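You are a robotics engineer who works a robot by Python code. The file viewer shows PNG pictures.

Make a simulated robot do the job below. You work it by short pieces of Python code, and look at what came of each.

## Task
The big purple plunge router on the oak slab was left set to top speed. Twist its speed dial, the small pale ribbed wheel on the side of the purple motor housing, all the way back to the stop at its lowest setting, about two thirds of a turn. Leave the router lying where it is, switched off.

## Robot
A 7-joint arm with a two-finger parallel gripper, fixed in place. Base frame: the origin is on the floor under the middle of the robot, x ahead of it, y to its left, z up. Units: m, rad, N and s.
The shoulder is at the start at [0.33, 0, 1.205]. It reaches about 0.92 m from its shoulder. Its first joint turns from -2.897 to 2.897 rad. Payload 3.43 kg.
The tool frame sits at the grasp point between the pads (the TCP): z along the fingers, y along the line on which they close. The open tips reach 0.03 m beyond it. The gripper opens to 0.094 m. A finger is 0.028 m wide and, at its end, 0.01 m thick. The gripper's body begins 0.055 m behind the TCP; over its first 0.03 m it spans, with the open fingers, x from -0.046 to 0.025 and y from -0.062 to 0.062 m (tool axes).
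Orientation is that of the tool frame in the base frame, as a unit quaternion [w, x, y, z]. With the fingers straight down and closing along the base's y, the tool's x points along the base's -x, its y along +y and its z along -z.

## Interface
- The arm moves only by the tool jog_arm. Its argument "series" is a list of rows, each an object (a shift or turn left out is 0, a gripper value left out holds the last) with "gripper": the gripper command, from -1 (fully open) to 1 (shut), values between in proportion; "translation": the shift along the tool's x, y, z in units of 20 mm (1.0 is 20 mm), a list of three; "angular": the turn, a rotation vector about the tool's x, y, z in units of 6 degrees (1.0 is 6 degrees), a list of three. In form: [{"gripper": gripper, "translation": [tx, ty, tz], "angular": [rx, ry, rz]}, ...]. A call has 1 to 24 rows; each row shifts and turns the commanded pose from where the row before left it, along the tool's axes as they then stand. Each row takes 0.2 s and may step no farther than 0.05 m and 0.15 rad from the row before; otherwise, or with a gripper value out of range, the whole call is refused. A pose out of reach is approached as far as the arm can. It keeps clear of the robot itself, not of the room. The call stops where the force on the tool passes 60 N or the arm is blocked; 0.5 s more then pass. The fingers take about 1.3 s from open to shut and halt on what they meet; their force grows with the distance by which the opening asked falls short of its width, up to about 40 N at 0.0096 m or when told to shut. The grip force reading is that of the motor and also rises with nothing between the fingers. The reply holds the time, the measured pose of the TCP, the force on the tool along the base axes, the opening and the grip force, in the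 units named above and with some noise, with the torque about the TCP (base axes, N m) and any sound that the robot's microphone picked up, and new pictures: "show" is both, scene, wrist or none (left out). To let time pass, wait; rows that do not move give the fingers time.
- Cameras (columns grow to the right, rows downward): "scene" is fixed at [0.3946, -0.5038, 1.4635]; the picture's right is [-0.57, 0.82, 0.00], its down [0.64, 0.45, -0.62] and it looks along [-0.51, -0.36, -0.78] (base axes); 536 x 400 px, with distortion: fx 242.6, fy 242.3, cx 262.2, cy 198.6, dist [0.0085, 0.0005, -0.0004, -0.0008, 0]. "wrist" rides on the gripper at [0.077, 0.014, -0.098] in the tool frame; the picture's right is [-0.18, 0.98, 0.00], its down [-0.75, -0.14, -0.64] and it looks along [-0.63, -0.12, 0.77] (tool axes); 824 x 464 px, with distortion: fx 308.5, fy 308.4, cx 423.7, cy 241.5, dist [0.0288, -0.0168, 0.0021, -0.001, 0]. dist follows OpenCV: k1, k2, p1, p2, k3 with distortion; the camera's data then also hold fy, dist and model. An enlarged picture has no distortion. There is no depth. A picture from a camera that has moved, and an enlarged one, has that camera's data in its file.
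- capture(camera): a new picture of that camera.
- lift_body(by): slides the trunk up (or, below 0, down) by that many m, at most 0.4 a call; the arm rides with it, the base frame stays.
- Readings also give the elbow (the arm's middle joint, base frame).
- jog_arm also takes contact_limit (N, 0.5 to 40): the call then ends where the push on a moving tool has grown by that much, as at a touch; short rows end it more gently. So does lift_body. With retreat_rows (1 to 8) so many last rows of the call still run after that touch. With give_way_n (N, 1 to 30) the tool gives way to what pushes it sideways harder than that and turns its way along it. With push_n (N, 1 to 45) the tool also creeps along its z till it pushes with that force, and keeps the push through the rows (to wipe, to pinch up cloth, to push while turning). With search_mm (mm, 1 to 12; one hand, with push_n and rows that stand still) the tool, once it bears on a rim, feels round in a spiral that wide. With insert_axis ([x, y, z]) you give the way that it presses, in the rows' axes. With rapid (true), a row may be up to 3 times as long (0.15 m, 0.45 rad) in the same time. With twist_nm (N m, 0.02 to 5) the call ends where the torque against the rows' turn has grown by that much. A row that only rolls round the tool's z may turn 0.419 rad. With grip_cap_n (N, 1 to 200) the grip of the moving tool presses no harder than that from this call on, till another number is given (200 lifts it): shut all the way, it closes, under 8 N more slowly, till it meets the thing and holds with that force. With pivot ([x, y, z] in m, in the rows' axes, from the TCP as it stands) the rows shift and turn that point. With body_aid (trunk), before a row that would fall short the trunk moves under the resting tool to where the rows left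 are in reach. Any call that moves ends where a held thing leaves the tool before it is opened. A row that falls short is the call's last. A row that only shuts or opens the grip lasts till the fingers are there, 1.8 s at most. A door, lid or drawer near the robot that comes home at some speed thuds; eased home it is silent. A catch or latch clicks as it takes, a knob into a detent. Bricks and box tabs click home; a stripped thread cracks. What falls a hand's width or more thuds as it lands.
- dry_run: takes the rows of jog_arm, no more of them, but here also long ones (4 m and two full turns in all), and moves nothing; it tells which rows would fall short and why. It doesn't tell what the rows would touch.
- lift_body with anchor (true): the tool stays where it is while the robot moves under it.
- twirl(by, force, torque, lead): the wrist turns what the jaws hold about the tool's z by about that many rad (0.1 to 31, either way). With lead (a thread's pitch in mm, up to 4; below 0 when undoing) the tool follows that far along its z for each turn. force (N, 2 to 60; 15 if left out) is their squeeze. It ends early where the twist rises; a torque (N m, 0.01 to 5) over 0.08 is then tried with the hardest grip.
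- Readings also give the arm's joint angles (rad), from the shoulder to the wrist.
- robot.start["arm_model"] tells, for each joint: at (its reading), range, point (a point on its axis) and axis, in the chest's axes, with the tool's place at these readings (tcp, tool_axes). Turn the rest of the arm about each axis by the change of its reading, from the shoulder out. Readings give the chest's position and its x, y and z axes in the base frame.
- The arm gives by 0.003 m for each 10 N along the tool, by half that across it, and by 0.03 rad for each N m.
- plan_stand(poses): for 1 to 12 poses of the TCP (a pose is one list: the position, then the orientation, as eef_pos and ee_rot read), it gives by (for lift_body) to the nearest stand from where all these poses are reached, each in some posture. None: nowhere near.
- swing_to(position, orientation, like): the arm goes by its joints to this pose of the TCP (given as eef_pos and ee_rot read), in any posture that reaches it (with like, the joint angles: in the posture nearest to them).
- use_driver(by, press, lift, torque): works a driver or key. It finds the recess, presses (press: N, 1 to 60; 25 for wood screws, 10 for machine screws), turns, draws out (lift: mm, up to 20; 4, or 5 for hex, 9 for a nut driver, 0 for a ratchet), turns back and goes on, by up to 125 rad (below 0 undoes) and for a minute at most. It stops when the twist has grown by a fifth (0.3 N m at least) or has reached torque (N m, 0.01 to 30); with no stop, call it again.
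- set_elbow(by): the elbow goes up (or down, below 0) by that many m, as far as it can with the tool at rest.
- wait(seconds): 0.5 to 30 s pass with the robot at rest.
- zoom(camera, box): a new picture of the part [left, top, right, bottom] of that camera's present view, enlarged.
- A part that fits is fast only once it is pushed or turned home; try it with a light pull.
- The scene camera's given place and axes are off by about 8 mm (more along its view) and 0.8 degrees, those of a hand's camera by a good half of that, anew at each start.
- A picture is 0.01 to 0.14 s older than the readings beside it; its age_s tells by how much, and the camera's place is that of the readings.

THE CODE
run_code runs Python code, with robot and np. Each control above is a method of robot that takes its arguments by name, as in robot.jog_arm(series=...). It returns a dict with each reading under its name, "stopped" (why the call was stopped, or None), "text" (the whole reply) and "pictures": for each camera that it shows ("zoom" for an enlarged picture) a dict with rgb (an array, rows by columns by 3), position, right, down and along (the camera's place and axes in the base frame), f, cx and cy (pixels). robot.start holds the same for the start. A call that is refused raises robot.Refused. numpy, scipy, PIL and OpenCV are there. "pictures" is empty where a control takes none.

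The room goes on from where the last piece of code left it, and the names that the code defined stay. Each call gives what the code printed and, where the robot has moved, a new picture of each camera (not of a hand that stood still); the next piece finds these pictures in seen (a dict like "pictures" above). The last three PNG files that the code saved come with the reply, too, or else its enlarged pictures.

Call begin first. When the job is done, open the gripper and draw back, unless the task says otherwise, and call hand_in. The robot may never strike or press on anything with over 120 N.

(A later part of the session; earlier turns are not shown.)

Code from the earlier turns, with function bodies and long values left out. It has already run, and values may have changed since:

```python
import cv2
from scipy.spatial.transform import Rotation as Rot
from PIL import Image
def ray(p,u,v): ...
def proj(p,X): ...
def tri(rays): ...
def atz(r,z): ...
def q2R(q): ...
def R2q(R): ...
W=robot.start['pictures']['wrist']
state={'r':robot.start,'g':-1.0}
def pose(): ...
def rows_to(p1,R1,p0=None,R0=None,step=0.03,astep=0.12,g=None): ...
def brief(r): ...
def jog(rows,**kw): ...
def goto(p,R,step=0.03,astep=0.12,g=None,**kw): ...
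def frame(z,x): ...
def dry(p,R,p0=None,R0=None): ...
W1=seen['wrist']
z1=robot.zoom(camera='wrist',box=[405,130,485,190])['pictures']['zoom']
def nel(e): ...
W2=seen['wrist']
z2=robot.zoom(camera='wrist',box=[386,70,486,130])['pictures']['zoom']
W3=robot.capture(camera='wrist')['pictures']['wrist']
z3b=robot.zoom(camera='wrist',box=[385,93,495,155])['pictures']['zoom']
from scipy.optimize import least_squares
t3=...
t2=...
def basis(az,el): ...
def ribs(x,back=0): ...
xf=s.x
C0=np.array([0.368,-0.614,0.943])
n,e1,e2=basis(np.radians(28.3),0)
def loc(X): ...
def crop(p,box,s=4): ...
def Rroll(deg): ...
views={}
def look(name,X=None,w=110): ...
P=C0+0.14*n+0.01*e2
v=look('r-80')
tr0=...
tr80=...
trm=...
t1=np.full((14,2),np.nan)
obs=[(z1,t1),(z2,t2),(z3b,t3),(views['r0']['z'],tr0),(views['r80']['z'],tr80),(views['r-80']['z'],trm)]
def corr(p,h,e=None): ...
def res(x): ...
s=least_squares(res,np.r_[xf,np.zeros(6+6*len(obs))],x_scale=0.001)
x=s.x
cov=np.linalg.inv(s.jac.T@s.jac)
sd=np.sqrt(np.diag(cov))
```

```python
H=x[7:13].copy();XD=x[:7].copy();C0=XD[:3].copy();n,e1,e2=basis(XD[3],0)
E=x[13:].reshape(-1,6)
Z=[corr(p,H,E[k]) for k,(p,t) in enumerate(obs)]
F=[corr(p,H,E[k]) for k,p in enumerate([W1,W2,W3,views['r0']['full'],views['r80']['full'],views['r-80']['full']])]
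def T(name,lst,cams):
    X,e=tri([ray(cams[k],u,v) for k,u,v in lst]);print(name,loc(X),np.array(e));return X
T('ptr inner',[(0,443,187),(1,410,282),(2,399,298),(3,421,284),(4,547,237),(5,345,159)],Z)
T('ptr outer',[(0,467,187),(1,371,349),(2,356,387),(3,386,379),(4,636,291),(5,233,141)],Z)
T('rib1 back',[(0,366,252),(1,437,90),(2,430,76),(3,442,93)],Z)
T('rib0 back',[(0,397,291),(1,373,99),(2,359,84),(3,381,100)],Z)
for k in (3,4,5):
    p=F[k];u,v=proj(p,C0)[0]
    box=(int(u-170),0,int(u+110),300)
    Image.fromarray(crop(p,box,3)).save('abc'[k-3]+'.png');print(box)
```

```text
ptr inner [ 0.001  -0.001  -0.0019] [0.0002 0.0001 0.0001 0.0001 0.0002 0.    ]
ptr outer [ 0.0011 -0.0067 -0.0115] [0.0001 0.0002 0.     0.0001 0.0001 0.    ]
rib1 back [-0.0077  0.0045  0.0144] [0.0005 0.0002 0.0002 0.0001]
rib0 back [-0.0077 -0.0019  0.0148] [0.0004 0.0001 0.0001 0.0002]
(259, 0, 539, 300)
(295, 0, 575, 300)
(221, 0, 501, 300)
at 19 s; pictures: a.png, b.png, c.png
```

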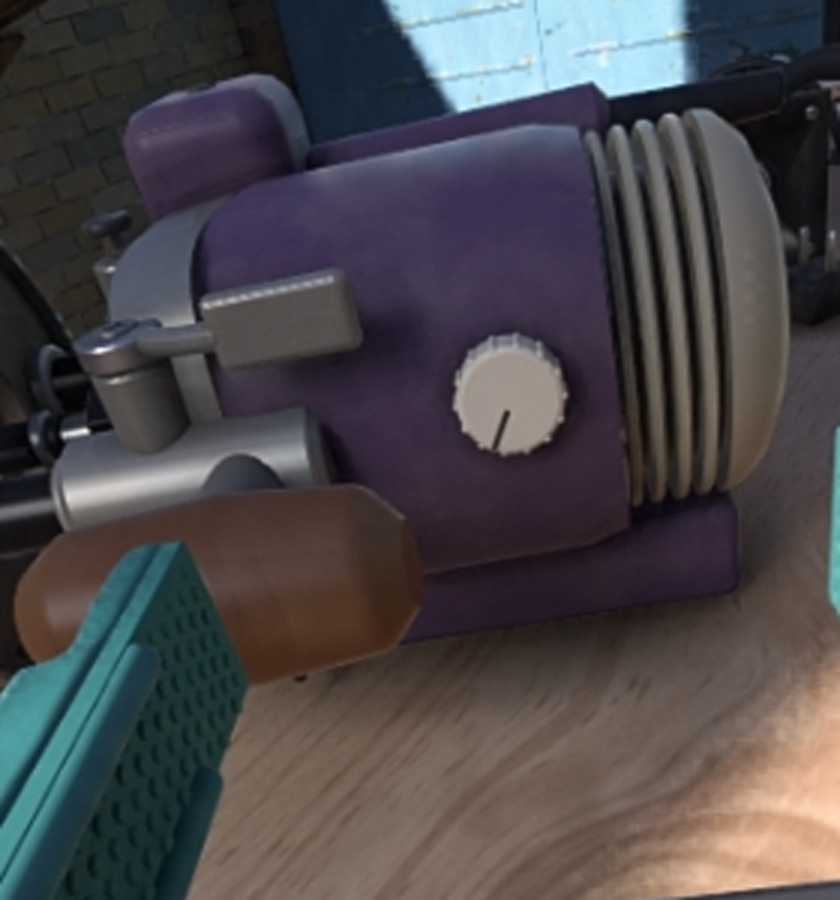

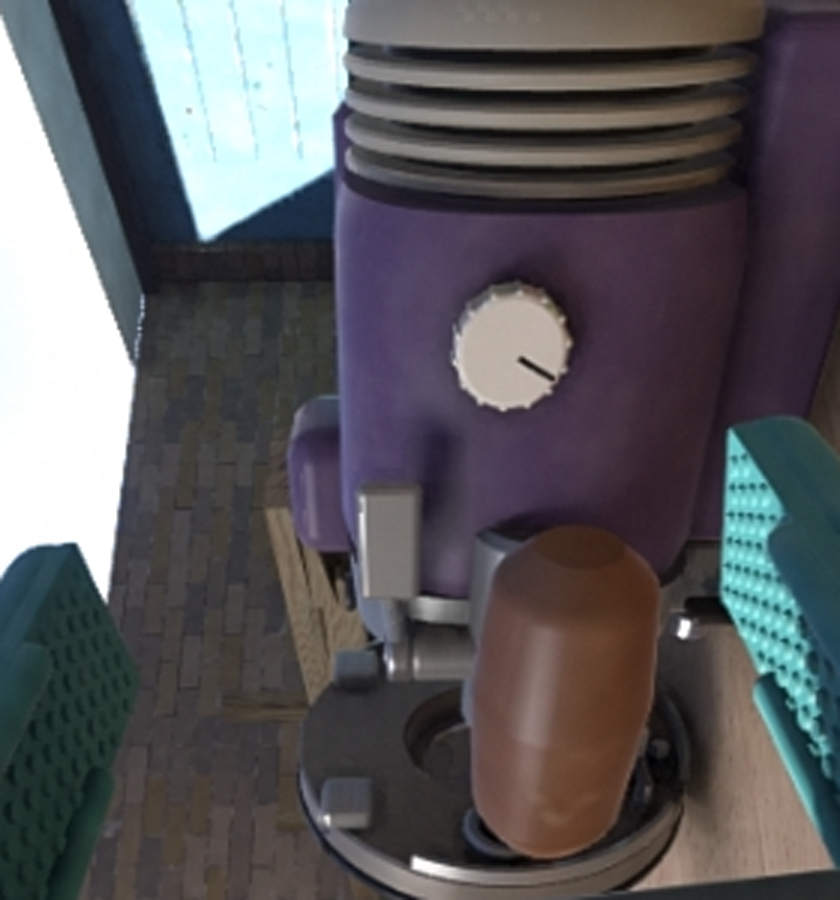

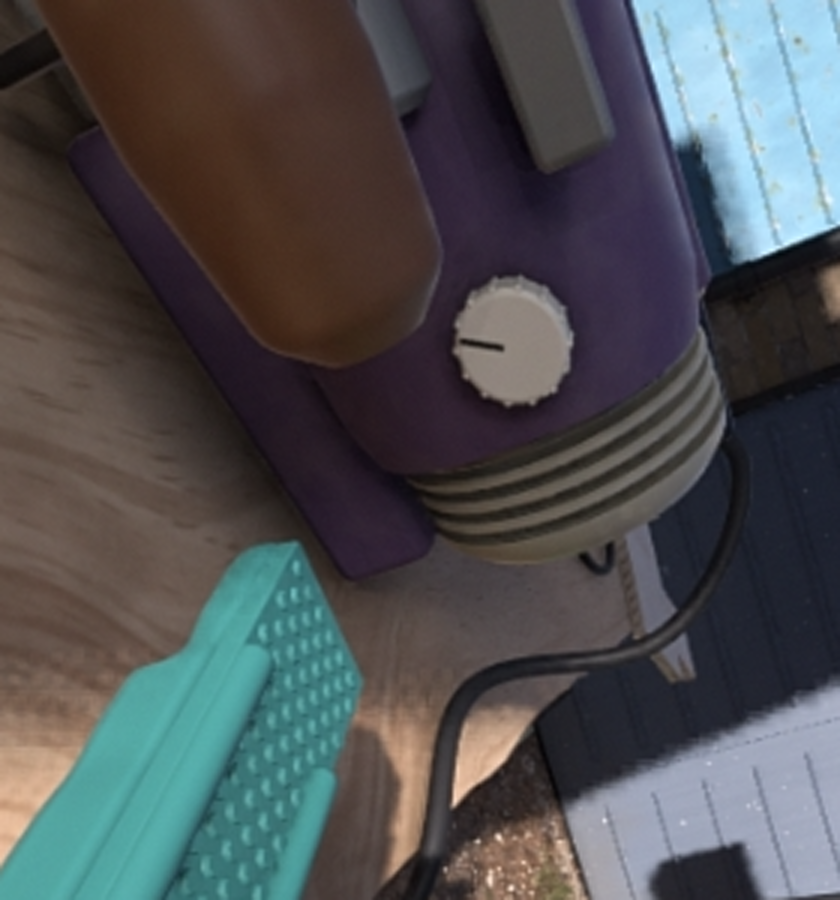

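```python
Xh=T('handle end',[(0,510,136.7),(1,411.4,176),(2,405.4,208),(3,397,188),(4,489.3,182.3)],F)
T('lever low corner',[(1,270+590/5,50+240/5),(2,250+660/5,70+222/5),(3,259+360/3,343/3),(4,295+416/3,487/3),(5,221+545/3,171/3)],F)
T('lever up corner',[(1,270+555/5,50+150/5),(2,250+612/5,70+105/5),(3,259+338/3,278/3),(4,295+363/3,487/3),(5,221+610/3,138/3)],F)
# wrist camera in the tool frame
p0,R0=np.array(robot.start['eef_pos']),q2R(robot.start['ee_rot'])
def to_tool(p,p0,R0):
    q=dict(p);q['position']=R0.T@(np.array(p['position'])-p0)
    for k in('right','down','along'): q[k]=R0.T@np.array(p[k])
    return q
WT=corr(to_tool(W,p0,R0),H);print({k:WT[k] for k in('position','right','down','along')})
im=cv2.resize(views['r-80']['full']['rgb'],None,fx=2,fy=2,interpolation=cv2.INTER_CUBIC)
for sy in(-1,1):
    for z in (0.03,0.0,-0.03,-0.055):
        pts=proj(WT,np.array([[0.014,sy*0.047,z],[-0.014,sy*0.047,z],[-0.014,sy*0.057,z],[0.014,sy*0.057,z]]))*2
        cv2.polylines(im,[pts.astype(np.int32)],True,(255,0,0),1)
Image.fromarray(im).save('a.png')
```

```text
handle end [ 0.0542 -0.0261 -0.012 ] [0.0022 0.0009 0.0007 0.0009 0.001 ]
lever low corner [ 0.0068 -0.0332  0.0242] [0.0004 0.0003 0.0002 0.0002 0.0003]
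lever up corner [ 0.0047 -0.0341  0.0392] [0.0001 0.0002 0.0004 0.0003 0.0005]
{'position': array([ 0.0734,  0.0131, -0.1005]), 'right': array([-0.1944,  0.9809,  0.0118]), 'down': array([-0.7488, -0.1406, -0.6477]), 'along': array([-0.6336, -0.1347,  0.7618])}
at 19 s; pictures: a.png
```

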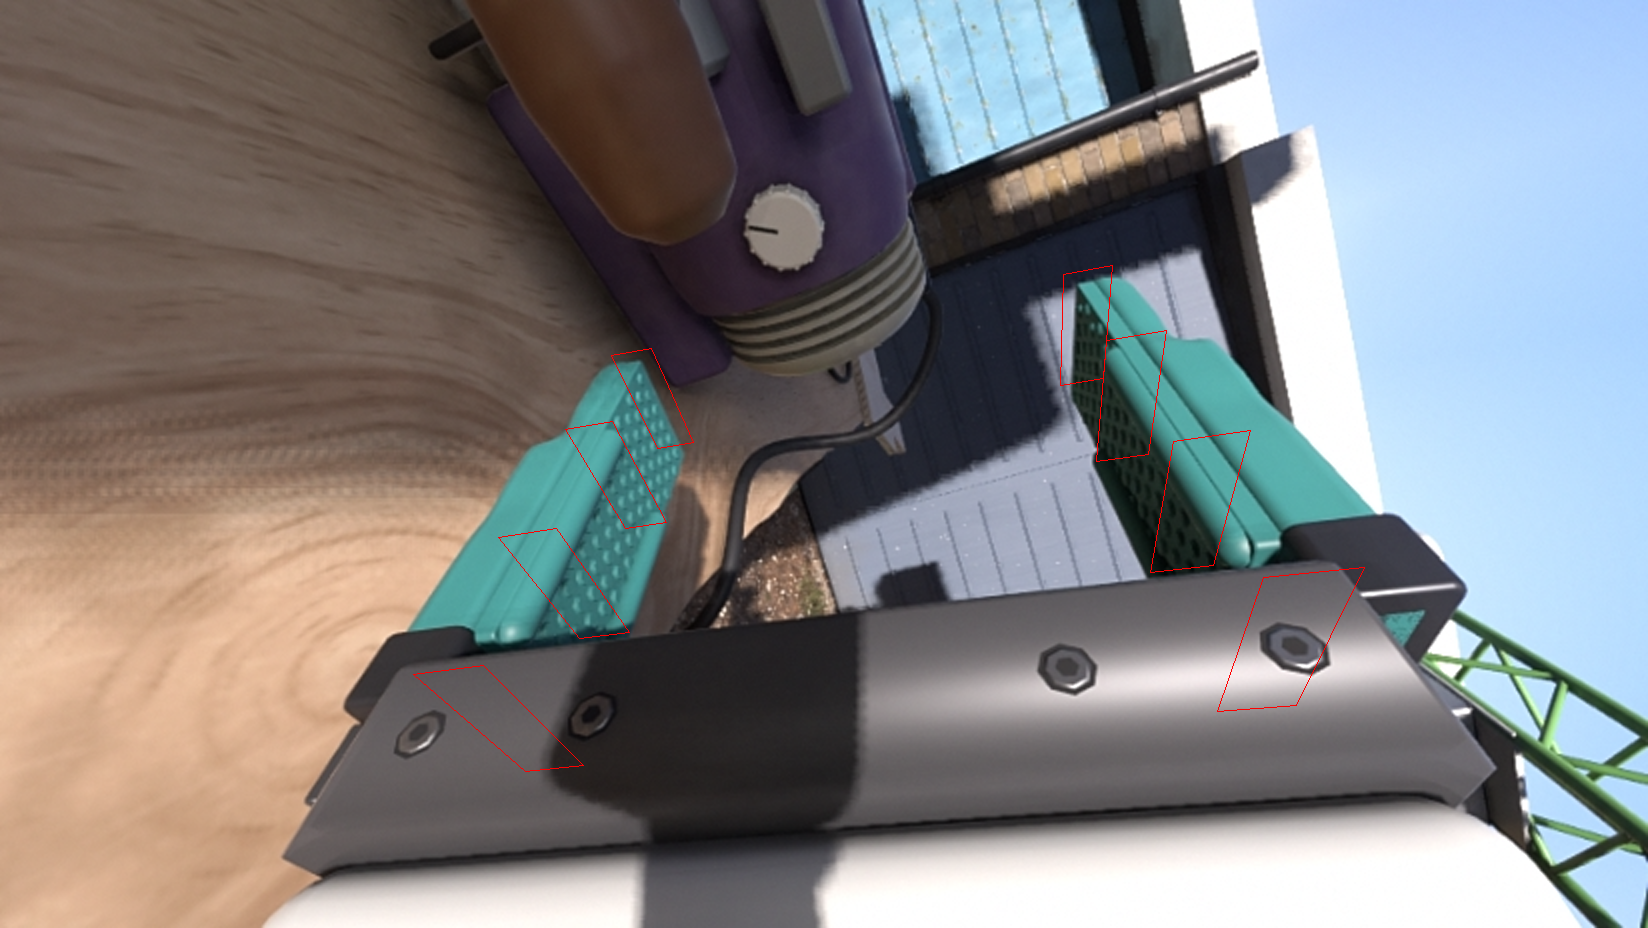

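```python
def gcmd(gap): return 1-2*gap/0.094
P=C0+0.14*n+0.025*e2
goto(P,Rroll(0),astep=0.14,g=gcmd(0.038))
goto(C0+0.13*n+0.005*e2,Rroll(80),astep=0.14)
def meas(k=6):
    ps=[];Rs=[];fs=[];ts=[]
    for i in range(k):
        r=robot.wait(seconds=0.5);ps.append(r['eef_pos']);Rs.append(q2R(r['ee_rot']));fs.append(r['ft_force']);ts.append(r['torque'])
    p=np.mean(ps,0);R=Rot.from_matrix(Rs).mean().as_matrix()
    r=dict(r);r['eef_pos']=p;r['ee_rot']=R2q(R);state['r']=r
    roll=np.degrees(np.arctan2(R[:,0]@e1,R[:,0]@e2))
    print('loc',loc(p),'sd',np.std(ps,0),'roll %.1f'%roll,'tilt',np.degrees([R[:,2]@e1,R[:,2]@e2]),'F',np.mean(fs,0),'T',np.mean(ts,0),'gap',r['finger_gap'],r['gripper_force'],'j7',r['joint angles'][6])
    return p,R
p,R=meas(10)
c=robot.capture(camera='wrist')['pictures']['wrist']
print(to_tool(c,p,R)['position'],to_tool(c,p,R)['right'],to_tool(c,p,R)['along'])
c=robot.capture(camera='wrist')['pictures']['wrist']
print(to_tool(c,p,R)['position'],to_tool(c,p,R)['right'],to_tool(c,p,R)['along'])
zz=robot.zoom(camera='wrist',box=[280,70,600,250])['pictures']['zoom']
```

```text
{'stopped': None, 'time': 21.3, 'eef_pos': [0.4897, -0.5525, 0.9601], 'ee_rot': [-0.685, -0.172, 0.686, -0.175], 'ft_force': [1.2, 0.6, -0.4], 'torque': [0.01, 0.03, 0.0], 'finger_gap': 0.038, 'gripper_force': 0.1, 'joint angles': [0.302, 0.867, 1.131, 1.414, 0.876, 1.196, 1.337], 'elbow': [0.6008, -0.1191, 0.9788]}
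{'stopped': None, 'time': 23.7, 'eef_pos': [0.4803, -0.5586, 0.9401], 'ee_rot': [-0.41, 0.307, 0.636, -0.577], 'ft_force': [-0.6, 0.3, 0.0], 'torque': [0.02, 0.0, 0.04], 'finger_gap': 0.038, 'gripper_force': 0.1, 'joint angles': [0.403, 0.719, 0.908, 1.407, 1.077, 1.302, 2.683], 'elbow': [0.558, -0.1286, 0.9404]}
loc [ 0.1285 -0.0007  0.0053] sd [0. 0. 0.] roll 80.0 tilt [-0.201  0.036] F [-0.11  0.12  0.04] T [ 0.004 -0.009  0.011] gap 0.038 0.0 j7 2.677
[ 0.078   0.0145 -0.0989] [-0.1859  0.9826  0.0024] [-0.6289 -0.1208  0.7681]
[ 0.078   0.0145 -0.0989] [-0.1859  0.9826  0.0024] [-0.6289 -0.1208  0.7681]
at 29 s; pictures: scene, wrist, 055_zoom.png
```

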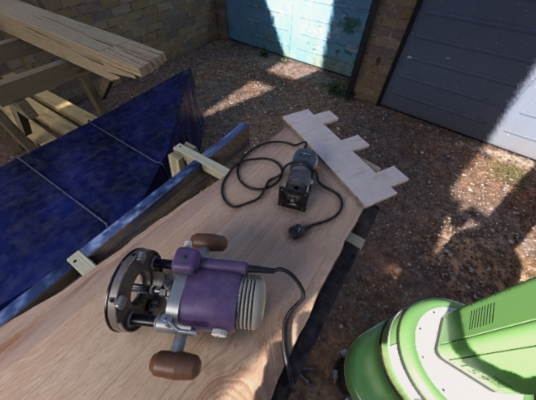

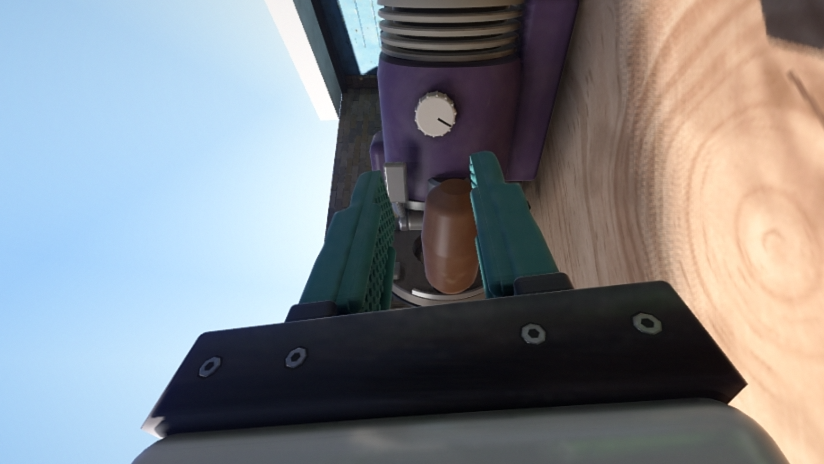

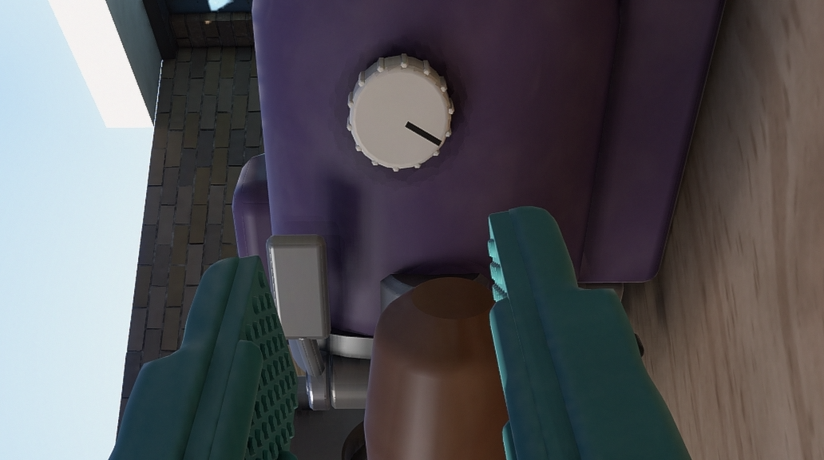

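```python
za=robot.zoom(camera='wrist',box=[350,140,520,236])['pictures']['zoom']
ca=robot.capture(camera='wrist')['pictures']['wrist']
r=jog([{'gripper':-1}]);r=jog([{'gripper':-1}]*2);print(r['finger_gap'])
zb=robot.zoom(camera='wrist',box=[240,160,400,250])['pictures']['zoom']
zc=robot.zoom(camera='wrist',box=[480,128,640,218])['pictures']['zoom']
```

```text
0.0937
at 31 s; pictures: scene, wrist, 057_zoom.png, 061_zoom.png, 062_zoom.png
```

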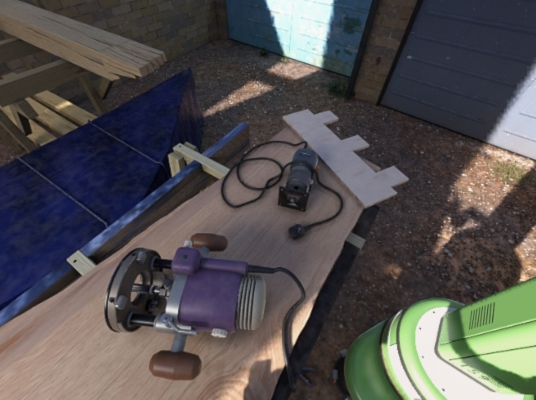

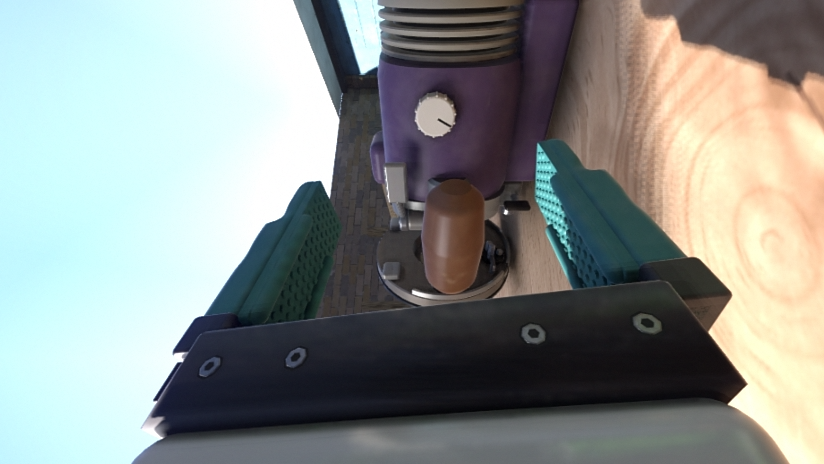

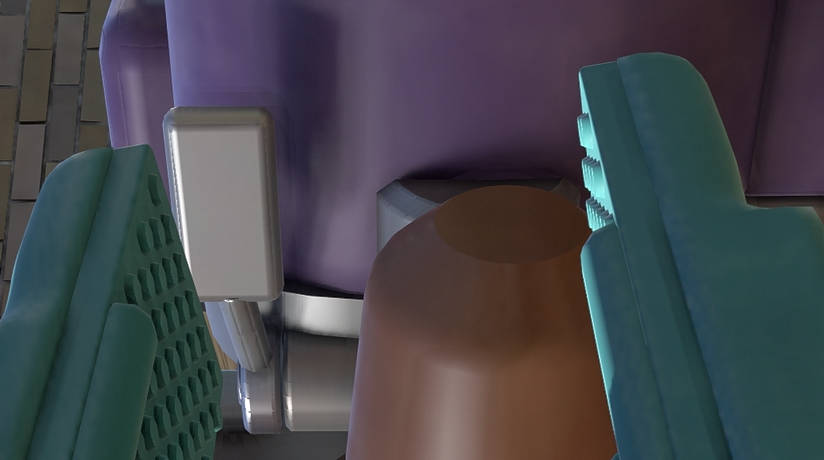

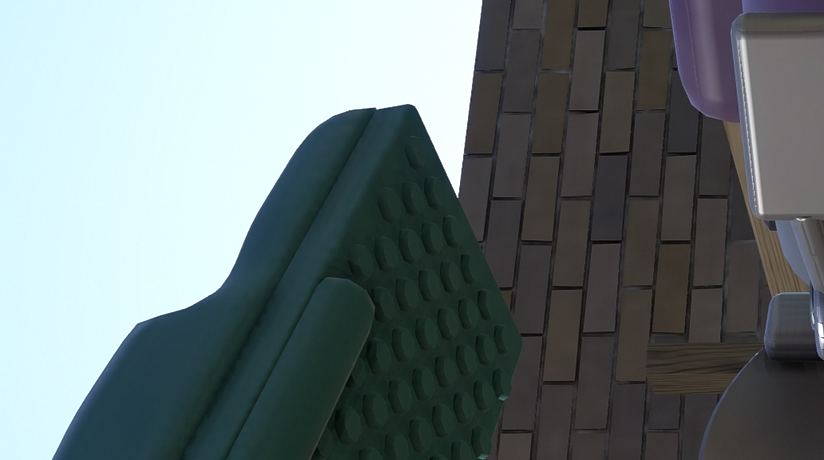

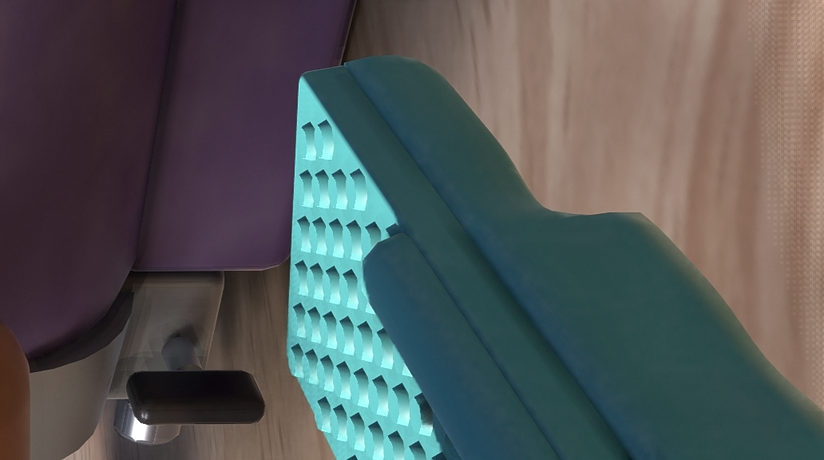

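```python
Mn=np.stack([to_tool(ca,p,R)[k] for k in('right','down','along')],1);print(Mn.T)
Mw=np.stack([to_tool(W,p0,R0)[k] for k in('right','down','along')],1);print(Mw.T)
Mn=Rot.from_matrix([Mn,Mw]).mean().as_matrix()
def intool(z,h):
    q=dict(z);q['position']=np.array([0.077,0.014,-0.098]);q['right'],q['down'],q['along']=Mn.T
    return corr(q,h)
fo=[(za,0.038,-1,1,(149,144)),(za,0.038,-1,-1,(222,375)),(za,0.038,1,1,(580,68)),(zb,0.0937,-1,1,(412,104)),(zb,0.0937,-1,-1,(522,343)),(zc,0.0937,1,1,(301,72)),(zc,0.0937,1,-1,(287,360))]
def res2(y):
    x=y[:-6];w,d,zt=y[-6:-3];dm=y[-3:]
    out=[res(x),[(w-0.014)/0.001,(d-0.001)/0.001,(zt-0.0295)/0.0007],dm/0.0004]
    for z,g,sy,sx,uv in fo:
        out.append((proj(intool(z,x[7:13]),np.array([sx*w,sy*(g/2+d),zt])-dm)[0]-uv)/2.0)
    return np.concatenate(out)
s2=least_squares(res2,np.r_[x,0.014,0.001,0.03,0,0,0],x_scale=0.001)
y=s2.x;sd=np.sqrt(np.diag(np.linalg.inv(s2.jac.T@s2.jac)))
print(y[:7],np.degrees(y[3:5]),sd[:7]);print(y[7:13],sd[7:13]);print(y[-6:],sd[-6:]);print(2*s2.cost,s2.fun[-14:])
```

```text
[[-0.1859  0.9826  0.0024]
 [-0.7549 -0.1413 -0.6404]
 [-0.6289 -0.1208  0.7681]]
[[-0.1845  0.9828 -0.0001]
 [-0.7534 -0.1415 -0.6421]
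 [-0.6312 -0.1185  0.7666]]
[ 0.3678 -0.6194  0.9352  0.5039 -0.0018  0.0142 -0.1468] [28.8723 -0.1056] [0.0004 0.0004 0.0004 0.0025 0.0029 0.0001 0.0021]
[-0.0002  0.0016  0.0045 -0.0055 -0.0143 -0.004 ] [0.0005 0.0007 0.0009 0.0025 0.0023 0.0016]
[ 0.0137  0.001   0.0294 -0.0004  0.0002  0.    ] [0.0001 0.0002 0.0006 0.0003 0.0003 0.0004]
125.85797318827238 [-0.7159 -0.3635 -0.3793  1.9029 -0.0299 -0.0789  0.7589 -0.4655  0.5263
 -0.2128 -0.3498  0.8054  0.4906 -1.2117]
at 31 s; pictures: none, as the robot has not moved
```

```python
H=y[7:13].copy();XD=y[:7].copy();C0=XD[:3].copy();n,e1,e2=basis(XD[3],0);mount=np.array([0.077,0.014,-0.098])+y[-3:]
E=y[13:-6].reshape(-1,6)
F=[corr(p_,H,E[k]) for k,p_ in enumerate([W1,W2,W3,views['r0']['full'],views['r80']['full'],views['r-80']['full']])]
def tcp_cam(c):
    M=np.stack([c['right'],c['down'],c['along']],1);U,_,Vt=np.linalg.svd(M);M=U@Vt
    R=M@Mn.T;return np.array(c['position'])-R@mount,R
def it(z):
    q=intool(z,H);q['position']=q['position']+y[-3:];return q
def atplane(r,ax,val):
    o,d=r;return o+d*(val-o[ax])/d[ax]
for nm,z,uv in [('tip outer',zc,(430,66)),('step in',zc,(545,210)),('step out',zc,(642,214)),('further',zc,(824,410))]:
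    print(nm,atplane(ray(it(z),*uv),0,0.013))
for nm,uv in [('fin base',(687,258)),('carr in',(641,265)),('carr out front',(697,257)),('carr out back',(732,292))]:
    print(nm,[atplane(ray(it(ca),*uv),0,xx) for xx in (0.014,0.018)])
Xh=T('handle end',[(0,510,136.7),(1,411.4,176),(2,405.4,208),(3,397,188),(4,489.3,182.3)],F)
def hpts(cn,c2,prof):
    a=np.linspace(0,2*np.pi,40)
    return [C0+np.outer(cn+r_*np.cos(a),n)+ee*e1+np.outer(c2+r_*np.sin(a),e2) for ee,r_ in prof]
prof=[(-0.0265,0.009),(-0.035,0.017),(-0.067,0.0205),(-0.099,0.017),(-0.1075,0.009)]
tiles=[]
for k,box in [(0,(440,90,600,250)),(1,(280,100,440,260)),(4,(410,150,570,310)),(5,(230,0,390,160))]:
    im=crop(F[k],box,4).copy()
    for c_ in hpts(0.054,-0.012,prof):
        pts=(proj(F[k],c_)-box[:2]+0.5)*4-0.5
        cv2.polylines(im,[pts.astype(np.int32)],True,(0,255,0),1)
    tiles.append(im)
Image.fromarray(np.vstack([np.hstack(tiles[:2]),np.hstack(tiles[2:])])).save('a.png')
```

```text
tip outer [0.013  0.0576 0.0282]
step in [0.013  0.0573 0.0036]
step out [0.013  0.0626 0.0012]
further [ 0.013   0.0626 -0.022 ]
fin base [array([ 0.014 ,  0.0617, -0.0431]), array([ 0.018 ,  0.0584, -0.0467])]
carr in [array([ 0.014 ,  0.0518, -0.0437]), array([ 0.018 ,  0.0492, -0.0472])]
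carr out front [array([ 0.014 ,  0.0637, -0.0432]), array([ 0.018 ,  0.0603, -0.0467])]
carr out back [array([ 0.014 ,  0.064 , -0.0534]), array([ 0.018 ,  0.0605, -0.0563])]
handle end [ 0.0534 -0.0255 -0.0119] [0.0022 0.0009 0.0008 0.0009 0.001 ]
at 31 s; pictures: a.png
```

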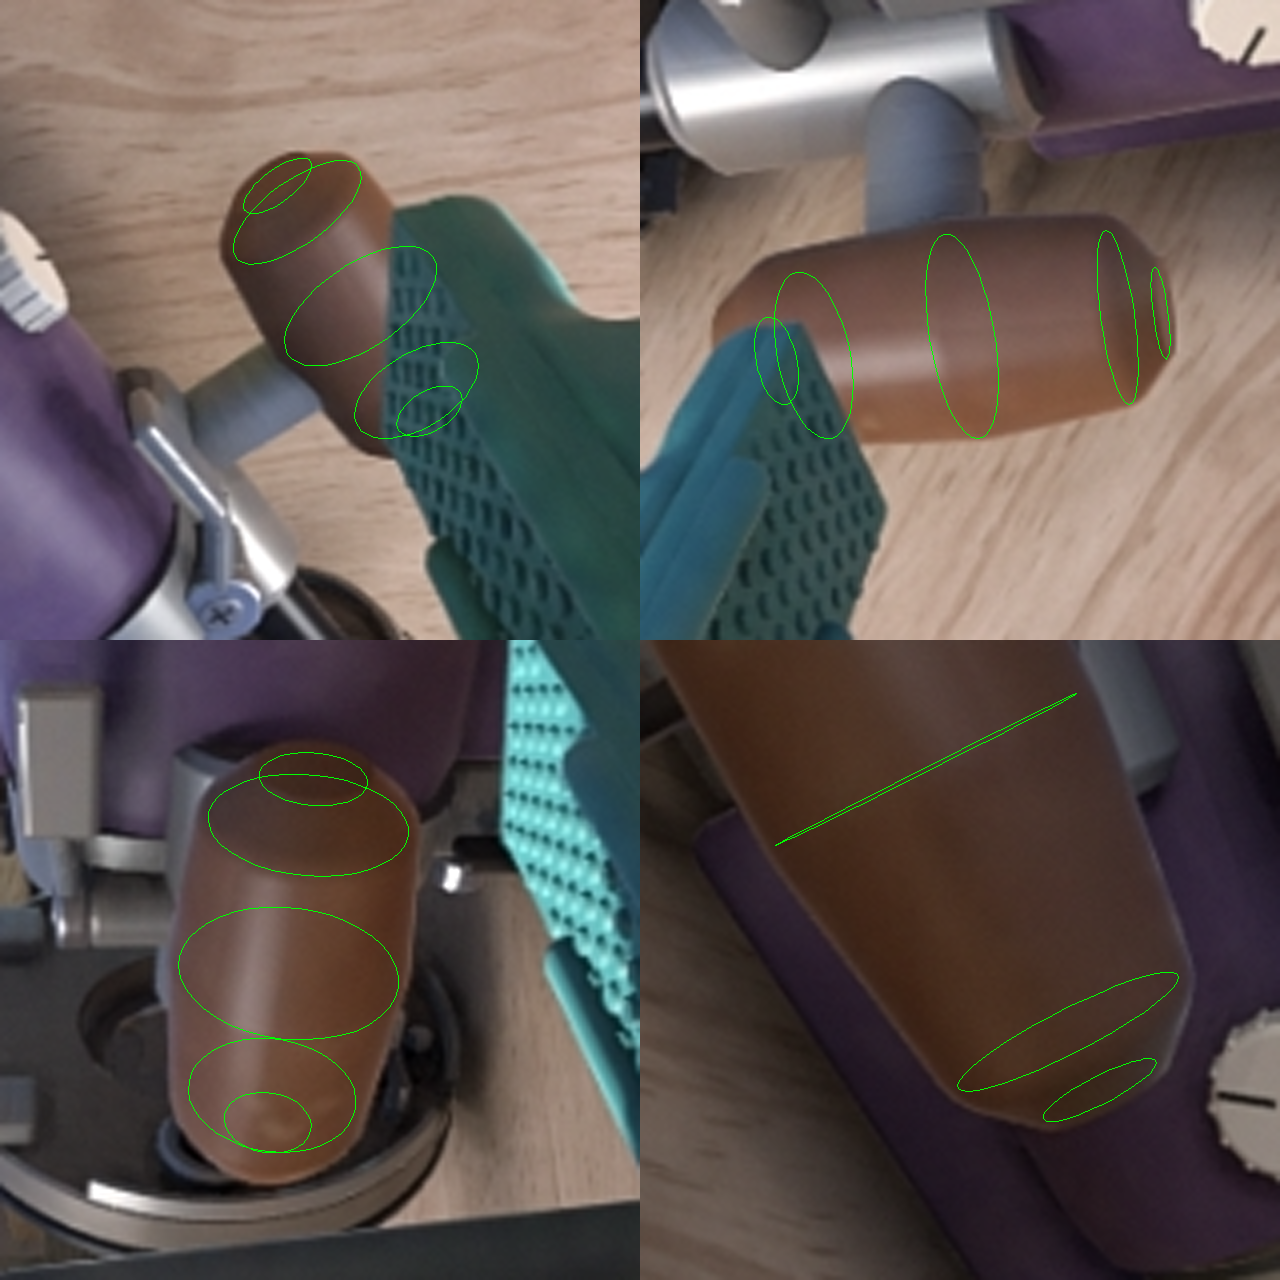

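```python
pe=np.array([-0.0255,-0.0345,-0.07,-0.105]);pr=np.array([0.0105,0.019,0.0225,0.019])
HP=[]
for ee in np.arange(-0.0255,-0.1,-0.001):
    r_=np.interp(-ee,-pe,pr)
    for rr in ([r_] if ee<-0.026 else np.linspace(0,r_,8)):
        a=np.linspace(0,2*np.pi,72);HP.append(C0+np.outer(0.0535+rr*np.cos(a),n)+ee*e1+np.outer(-0.0115+rr*np.sin(a),e2))
HP=np.vstack(HP)
LP=np.array([C0+a*n+b*e1+c*e2 for a in(0.0,0.004,0.008) for b in np.linspace(-0.032,-0.07,10) for c in np.linspace(0.022,0.04,8)])
def boxd(Pn,lo,hi): return np.linalg.norm(np.maximum(np.maximum(np.array(lo)-Pn,Pn-np.array(hi)),0),axis=1).min()
def clear(roll,gap,nt=0.024):
    R=Rroll(roll);out=[]
    for PP in(HP,LP):
        Q=(PP-(C0+nt*n))@R;Qa=Q.copy();Qa[:,1]=abs(Qa[:,1]);g=gap/2
        out+=[min(boxd(Qa,[-0.014,g,0.003],[0.014,g+0.011,0.03]),boxd(Qa,[-0.015,g-0.002,-0.044],[0.015,g+0.016,0.004]),boxd(Qa,[-0.018,g,-0.056],[0.018,g+0.018,-0.043])),boxd(Q,[-0.046,-0.062,-0.09],[0.025,0.062,-0.055])]
    return np.array(out)*1000
for roll in range(30,120,5): print(roll,clear(roll,0.037).round(1),clear(roll,0.028).round(1))
for roll in (50,95): dry(C0+0.024*n,Rroll(roll))
```

```text
30 [ 0.   3.   9.2 71. ] [ 0.   3.  13.7 71. ]
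35 [ 0.   3.4  9.3 71. ] [ 0.   3.4 13.8 71. ]
40 [ 1.4  4.   9.2 71. ] [ 1.5  4.  13.7 71. ]
45 [ 3.7  4.5  8.7 71. ] [ 3.7  4.5 13.2 71. ]
50 [ 5.3  4.8  7.9 71. ] [ 5.2  4.8 12.4 71. ]
55 [ 6.9  5.1  6.9 71. ] [ 6.5  5.1 11.4 71. ]
60 [ 8.6  5.3  6.2 71. ] [ 7.6  5.3 10.4 71. ]
65 [10.4  5.4  6.9 71. ] [ 8.8  5.4 10.2 71. ]
70 [12.2  5.5  8.8 71. ] [10.2  5.5 10.8 71. ]
75 [14.1  5.5 10.8 71. ] [11.8  5.5 12.1 71. ]
80 [12.6  5.5 13.1 71. ] [11.   5.5 13.9 71. ]
85 [10.7  5.4 15.5 71. ] [ 9.5  5.4 15.9 71. ]
90 [ 8.9  5.3 18.  71. ] [ 8.2  5.3 18.  71. ]
95 [ 7.2  5.2 19.8 71. ] [ 7.   5.2 19.8 71. ]
100 [ 5.7  5.1 21.5 71. ] [ 5.7  5.1 21.3 71. ]
105 [ 3.9  4.9 23.3 71. ] [ 3.9  4.9 22.6 71. ]
110 [ 1.4  4.6 25.2 71. ] [ 1.4  4.6 24.  71. ]
115 [ 0.   4.3 27.1 71. ] [ 0.   4.3 25.5 71. ]
every row is in reach
every row is in reach
at 31 s; pictures: scene, wrist
```

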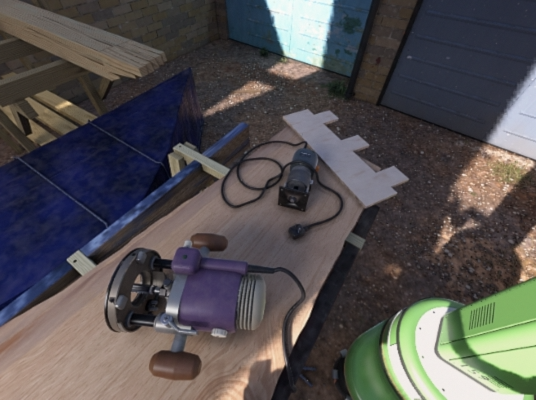

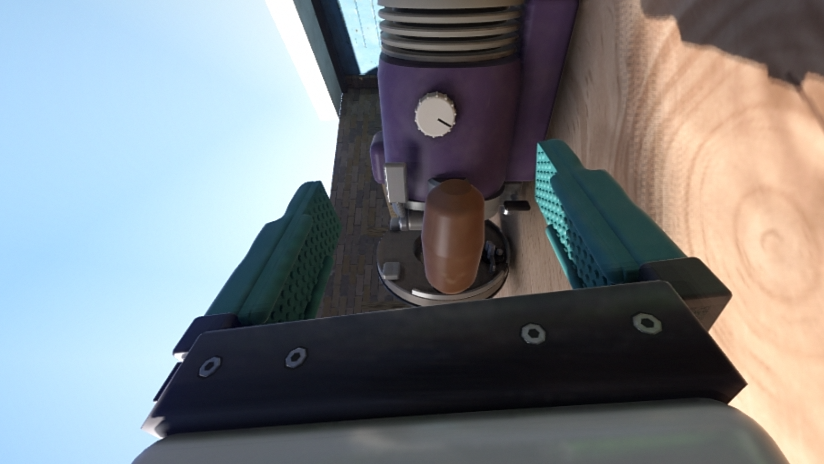

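```python
def sync(verbose=True):
    r=robot.wait(seconds=0.5)
    c=robot.capture(camera='wrist')['pictures']['wrist'];p,R=tcp_cam(c)
    pe_=np.array(r['eef_pos'])
    r=dict(r);r['eef_pos']=p;r['ee_rot']=R2q(R);state['r']=r;state['c']=c
    roll=np.degrees(np.arctan2(R[:,0]@e1,R[:,0]@e2));state['roll']=roll
    if verbose: print('t %.1f'%r['time'],'cam-loc',(loc(p)*1000).round(1),'eef-loc',(loc(pe_)*1000).round(1),'roll %.1f'%roll,'tilt',np.degrees([R[:,2]@e1,R[:,2]@e2]).round(2),'F',r['ft_force'],'Tn %.3f'%(np.array(r['torque'])@n),r['torque'],'gap',r['finger_gap'],r['gripper_force'],'j7',r['joint angles'][6])
    return p,R
def overlay(fn='a.png',w=200,rot=0):
    c=state['c'];u,v=proj(corr(c,H),C0)[0];h=w*464/824
    l=int(u-w/2);t=int(v-h/2)
    z=robot.zoom(camera='wrist',box=[l,t,l+w,t+int(h)])['pictures']['zoom']
    im=z['rgb'].copy();xx=XD.copy();xx[6]+=rot
    for u,v in proj(corr(z,H),ribs(xx)): cv2.circle(im,(int(round(u)),int(round(v))),2,(255,0,0),-1)
    Image.fromarray(im).save(fn);return z
r=jog([{'gripper':gcmd(0.038)}]);sync()
goto(C0+0.11*n,Rroll(80),step=0.01);sync()
goto(C0+0.05*n,Rroll(80),step=0.005,contact_limit=4);sync()
z=overlay()
```

```text
t 32.4 cam-loc [128.8   0.8   3.7] eef-loc [129.8  -0.1   4. ] roll 80.0 tilt [-0.07  0.05] F [0.1, -0.1, 0.4] Tn -0.013 [-0.02, 0.01, -0.03] gap 0.0377 0.1 j7 2.681
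{'stopped': None, 'time': 33.2, 'eef_pos': [0.4633, -0.567, 0.9346], 'ee_rot': [-0.413, 0.305, 0.636, -0.576], 'ft_force': [0.3, -0.1, 0.2], 'torque': [-0.02, 0.03, -0.02], 'finger_gap': 0.0377, 'gripper_force': 0.0, 'joint angles': [0.435, 0.712, 0.915, 1.405, 1.087, 1.269, 2.683], 'elbow': [0.5548, -0.1346, 0.94]}
t 33.7 cam-loc [110.    0.6   0.4] eef-loc [109.1  -0.4  -0.5] roll 80.0 tilt [-0.04  0.09] F [-0.4, -1.1, -0.3] Tn -0.013 [-0.02, 0.01, -0.02] gap 0.0377 0.1 j7 2.683
{'stopped': None, 'time': 36.7, 'eef_pos': [0.4126, -0.5971, 0.9347], 'ee_rot': [-0.412, 0.305, 0.637, -0.576], 'ft_force': [-0.1, -0.1, 0.4], 'torque': [0.01, -0.03, -0.02], 'finger_gap': 0.0377, 'gripper_force': 0.1, 'joint angles': [0.534, 0.714, 0.927, 1.412, 1.115, 1.159, 2.672], 'elbow': [0.5377, -0.16, 0.9405]}
t 37.2 cam-loc [51.  -0.6  0.2] eef-loc [50.3 -2.1 -0.5] roll 80.0 tilt [-0.05  0.14] F [0.3, -0.3, 0.4] Tn 0.022 [0.02, 0.01, 0.01] gap 0.0377 0.0 j7 2.672
at 37 s; pictures: scene, wrist, a.png
```

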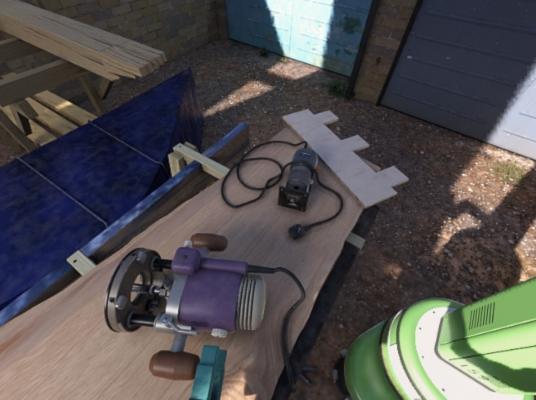

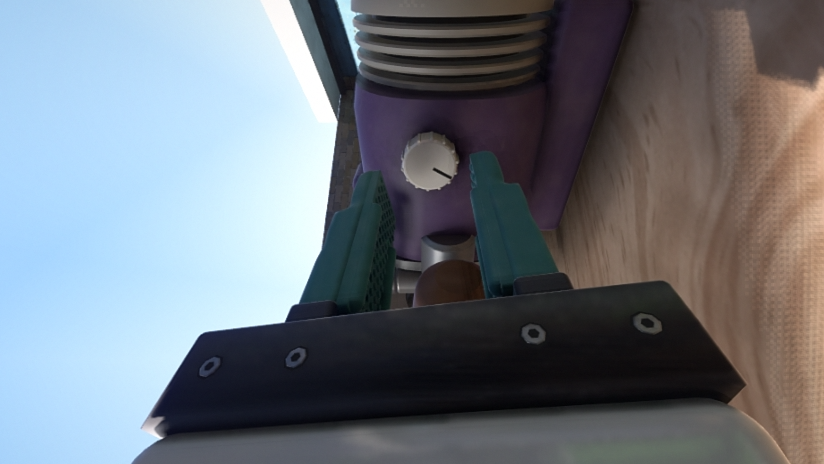

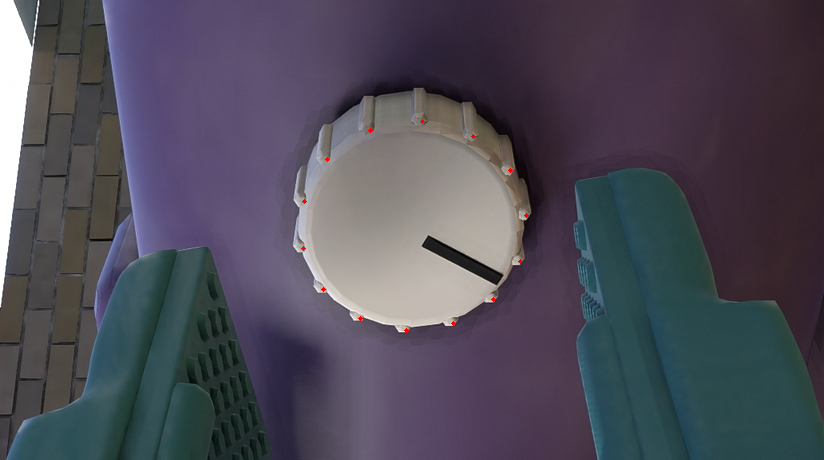

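```python
goto(C0+0.0235*n,Rroll(80),step=0.002,contact_limit=3);sync()
z=overlay()
robot.zoom(camera='scene',box=[140,300,274,400])
```

```text
{'stopped': None, 'time': 40.4, 'eef_pos': [0.3889, -0.6108, 0.9359], 'ee_rot': [-0.41, 0.306, 0.64, -0.574], 'ft_force': [0.4, -0.8, -0.8], 'torque': [0.0, 0.03, -0.01], 'finger_gap': 0.0377, 'gripper_force': 0.0, 'joint angles': [0.586, 0.723, 0.932, 1.407, 1.133, 1.108, 2.662], 'elbow': [0.5328, -0.1713, 0.9444]}
t 40.9 cam-loc [21.4 -1.8  0.9] eef-loc [22.7 -2.8  0.8] roll 79.9 tilt [-0.07 -0.34] F [0.3, 0.2, 0.0] Tn 0.000 [0.0, 0.0, 0.0] gap 0.0377 0.0 j7 2.662
at 41 s; pictures: scene, wrist, a.png
```

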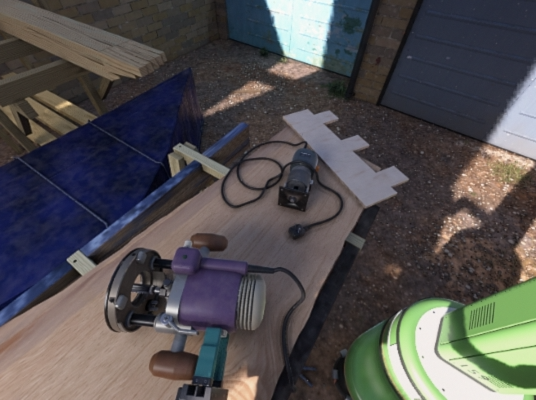

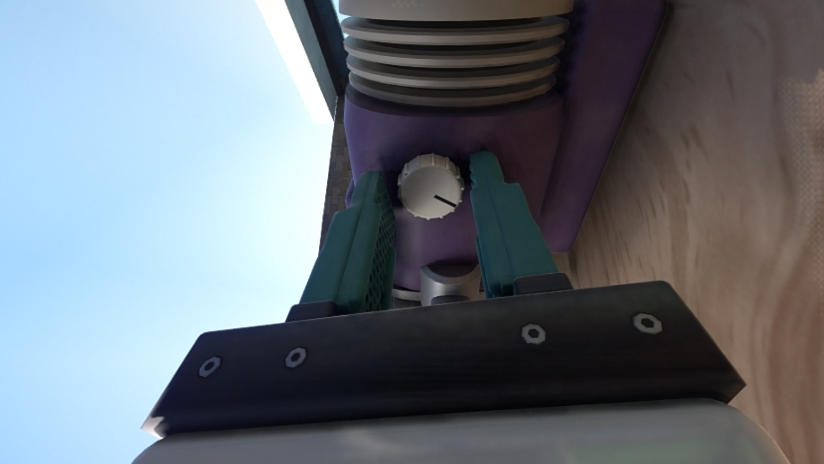

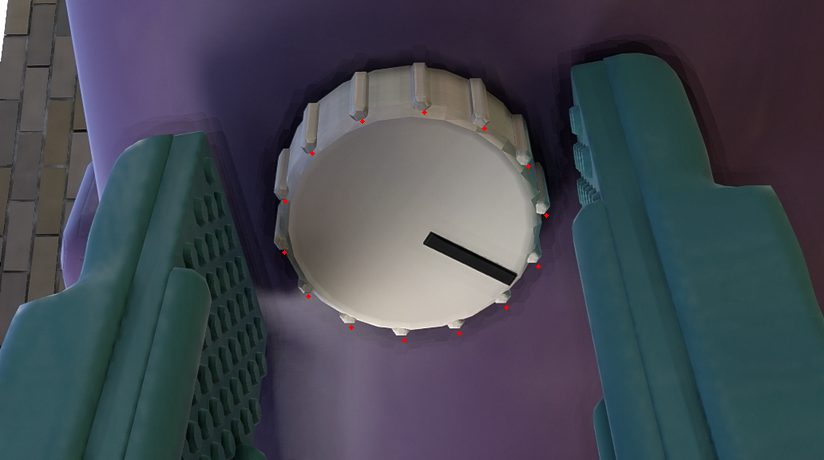

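```python
def place(roll,nt=0.023,tol=0.0008,tries=3,astep=0.1):
    for i in range(tries):
        rows=rows_to(C0+nt*n,Rroll(roll),step=0.003,astep=astep)
        r=jog(rows,contact_limit=5)
        if r['stopped']: print('STOP',r['stopped'])
        p,R=sync()
        if r['stopped'] or np.abs(loc(p)-[nt,0,0]).max()<tol: break
    return r
place(94)
r=jog([{'gripper':1}],grip_cap_n=12);print(r['text'])
sync()
z=overlay()
```

```text
t 42.5 cam-loc [23.8  0.  -1.2] eef-loc [23.5 -0.2 -0.8] roll 93.8 tilt [-0.13  0.13] F [0.0, 0.3, -0.2] Tn -0.031 [-0.03, -0.01, 0.03] gap 0.0377 0.1 j7 2.901
t 43.7 cam-loc [24.   0.1  0.2] eef-loc [22.2 -0.5  0.5] roll 94.3 tilt [0.4  0.06] F [-0.4, 0.1, -0.1] Tn -0.005 [0.0, -0.01, 0.0] gap 0.0377 0.1 j7 2.909
t 44.9 cam-loc [22.3 -1.4  0.1] eef-loc [22.  -0.6  0.2] roll 94.2 tilt [-0.1   0.07] F [-0.2, -0.2, -1.0] Tn 0.009 [0.01, 0.0, 0.02] gap 0.0377 0.0 j7 2.906
time: 46.3
eef_pos: [0.3872, -0.609, 0.9354]
ee_rot: [0.34, -0.379, -0.595, 0.622]
ft_force: [-0.4, 0.4, 1.0]
mean force: [0.06, -0.06, 0.58]
torque: [0.01, -0.03, -0.02]
finger_gap: 0.028
gripper_force: 7.9
joint angles: [0.599, 0.702, 0.901, 1.414, 1.152, 1.121, 2.899]
elbow: [0.5267, -0.1698, 0.9349]
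joints allow a turn about the tool's z of: [0.175, -6.283]
trunk travel left (down, up): [-0.4, 0.21]
chest position: [0.3311, -0.0016, 1.205]
chest axes: [[1.0, 0.0, -0.0001], [0.0, 1.0, 0.0001], [0.0001, -0.0001, 1.0]]
t 46.8 cam-loc [21.9 -0.  -0.3] eef-loc [22.  -0.3  0.2] roll 93.7 tilt [-0.13  0.13] F [-0.1, -1.0, 2.7] Tn 0.032 [0.02, 0.03, 0.01] gap 0.028 8.4 j7 2.899
at 47 s; pictures: scene, wrist, a.png
```

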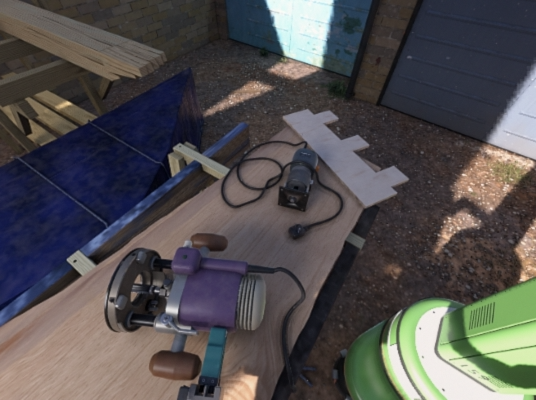

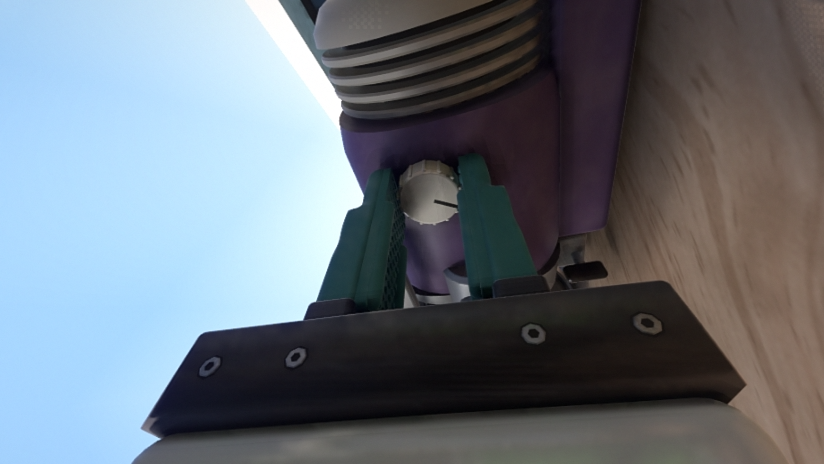

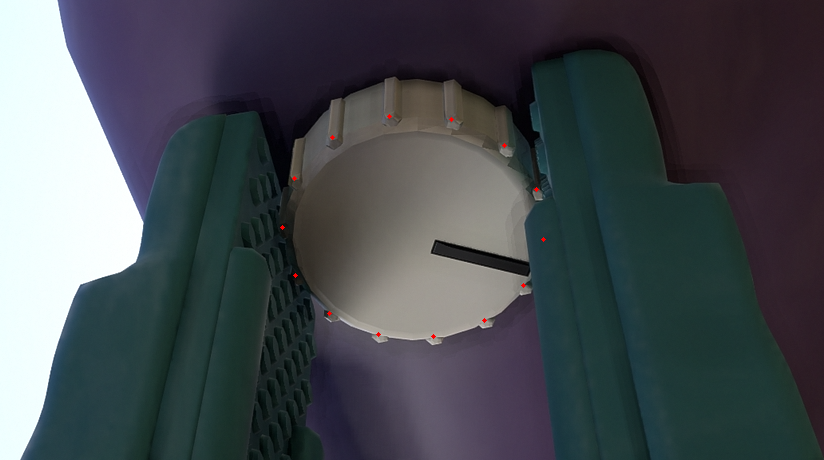

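```python
def pointer(z,fn=None):
    q=corr(z,H);s_=0.0001;g=np.arange(-160,161)*s_
    A,B=np.meshgrid(g,-g);Pn=C0+0.001*n+A.reshape(-1,1)*e1+B.reshape(-1,1)*e2
    uv=proj(q,Pn).reshape(len(g),len(g),2).astype(np.float32)
    im=cv2.remap(z['rgb'],uv[...,0],uv[...,1],cv2.INTER_LINEAR)
    gr=im.astype(float)[...,0];m=(A**2+B**2<0.0105**2)
    bg=cv2.medianBlur(im[...,0].copy(),61).astype(float)
    dark=((gr<0.55*bg)&m).astype(np.uint8)
    nl,lab,st,cen=cv2.connectedComponentsWithStats(dark)
    if nl<2: return None,im
    best=min([k for k in range(1,nl) if st[k,4]>200] or [1],key=lambda k:(A[lab==k]**2+B[lab==k]**2).min())
    pts=np.stack([A[lab==best],B[lab==best]],1);mu=pts.mean(0)
    d=np.linalg.svd(pts-mu,full_matrices=False)[2][0]
    if d@mu<0:d=-d
    return np.degrees(np.arctan2(d[0],d[1])),im
a0,im=pointer(z);print('start',a0,pointer(views['r0']['z'])[0],pointer(views['r80']['z'])[0])
def turn(deg,step=2.5,tw=0.15):
    k=int(np.ceil(abs(deg)/step))
    r=jog([{'angular':[0,0,deg/k/6]}]*k,twist_nm=tw)
    print('turn',deg,'stopped',r['stopped'],'F',r['ft_force'],'Tn %.3f'%(np.array(r['torque'])@n),[l for l in r['text'].split('\n') if 'sound' in l.lower() or 'hear' in l.lower() or 'click' in l.lower()])
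    return r
r=turn(-15);print(r['text'])
sync();z=overlay(rot=np.radians(-15));print(pointer(z)[0])
```

```text
start -150.1107523262585 -149.70846889709892 -149.8382425172314
turn -15 stopped stopped in row 6: the torque grew by the amount asked; the commanded pose is now the measured one F [-0.7, 0.5, 0.4] Tn 0.008 []
time: 48.7
eef_pos: [0.3872, -0.6087, 0.9354]
ee_rot: [-0.387, 0.33, 0.626, -0.591]
ft_force: [-0.7, 0.5, 0.4]
torque: [-0.03, 0.07, 0.03]
finger_gap: 0.0276
gripper_force: 12.2
joint angles: [0.586, 0.71, 0.925, 1.419, 1.143, 1.107, 2.738]
elbow: [0.5308, -0.1682, 0.94]
joints allow a turn about the tool's z of: [0.175, -6.283]
trunk travel left (down, up): [-0.4, 0.21]
chest position: [0.3311, -0.0016, 1.205]
chest axes: [[1.0, 0.0, -0.0001], [0.0, 1.0, 0.0001], [0.0001, -0.0001, 1.0]]
stopped in row 6: the torque grew by the amount asked; the commanded pose is now the measured one
t 49.2 cam-loc [21.1  0.2  0.4] eef-loc [22.2 -0.   0.2] roll 84.8 tilt [-0.15 -0.28] F [-0.1, 0.6, 0.8] Tn 0.026 [-0.02, 0.09, 0.03] gap 0.0276 12.5 j7 2.738
-148.57647621317273
at 49 s; pictures: scene, wrist, a.png
```

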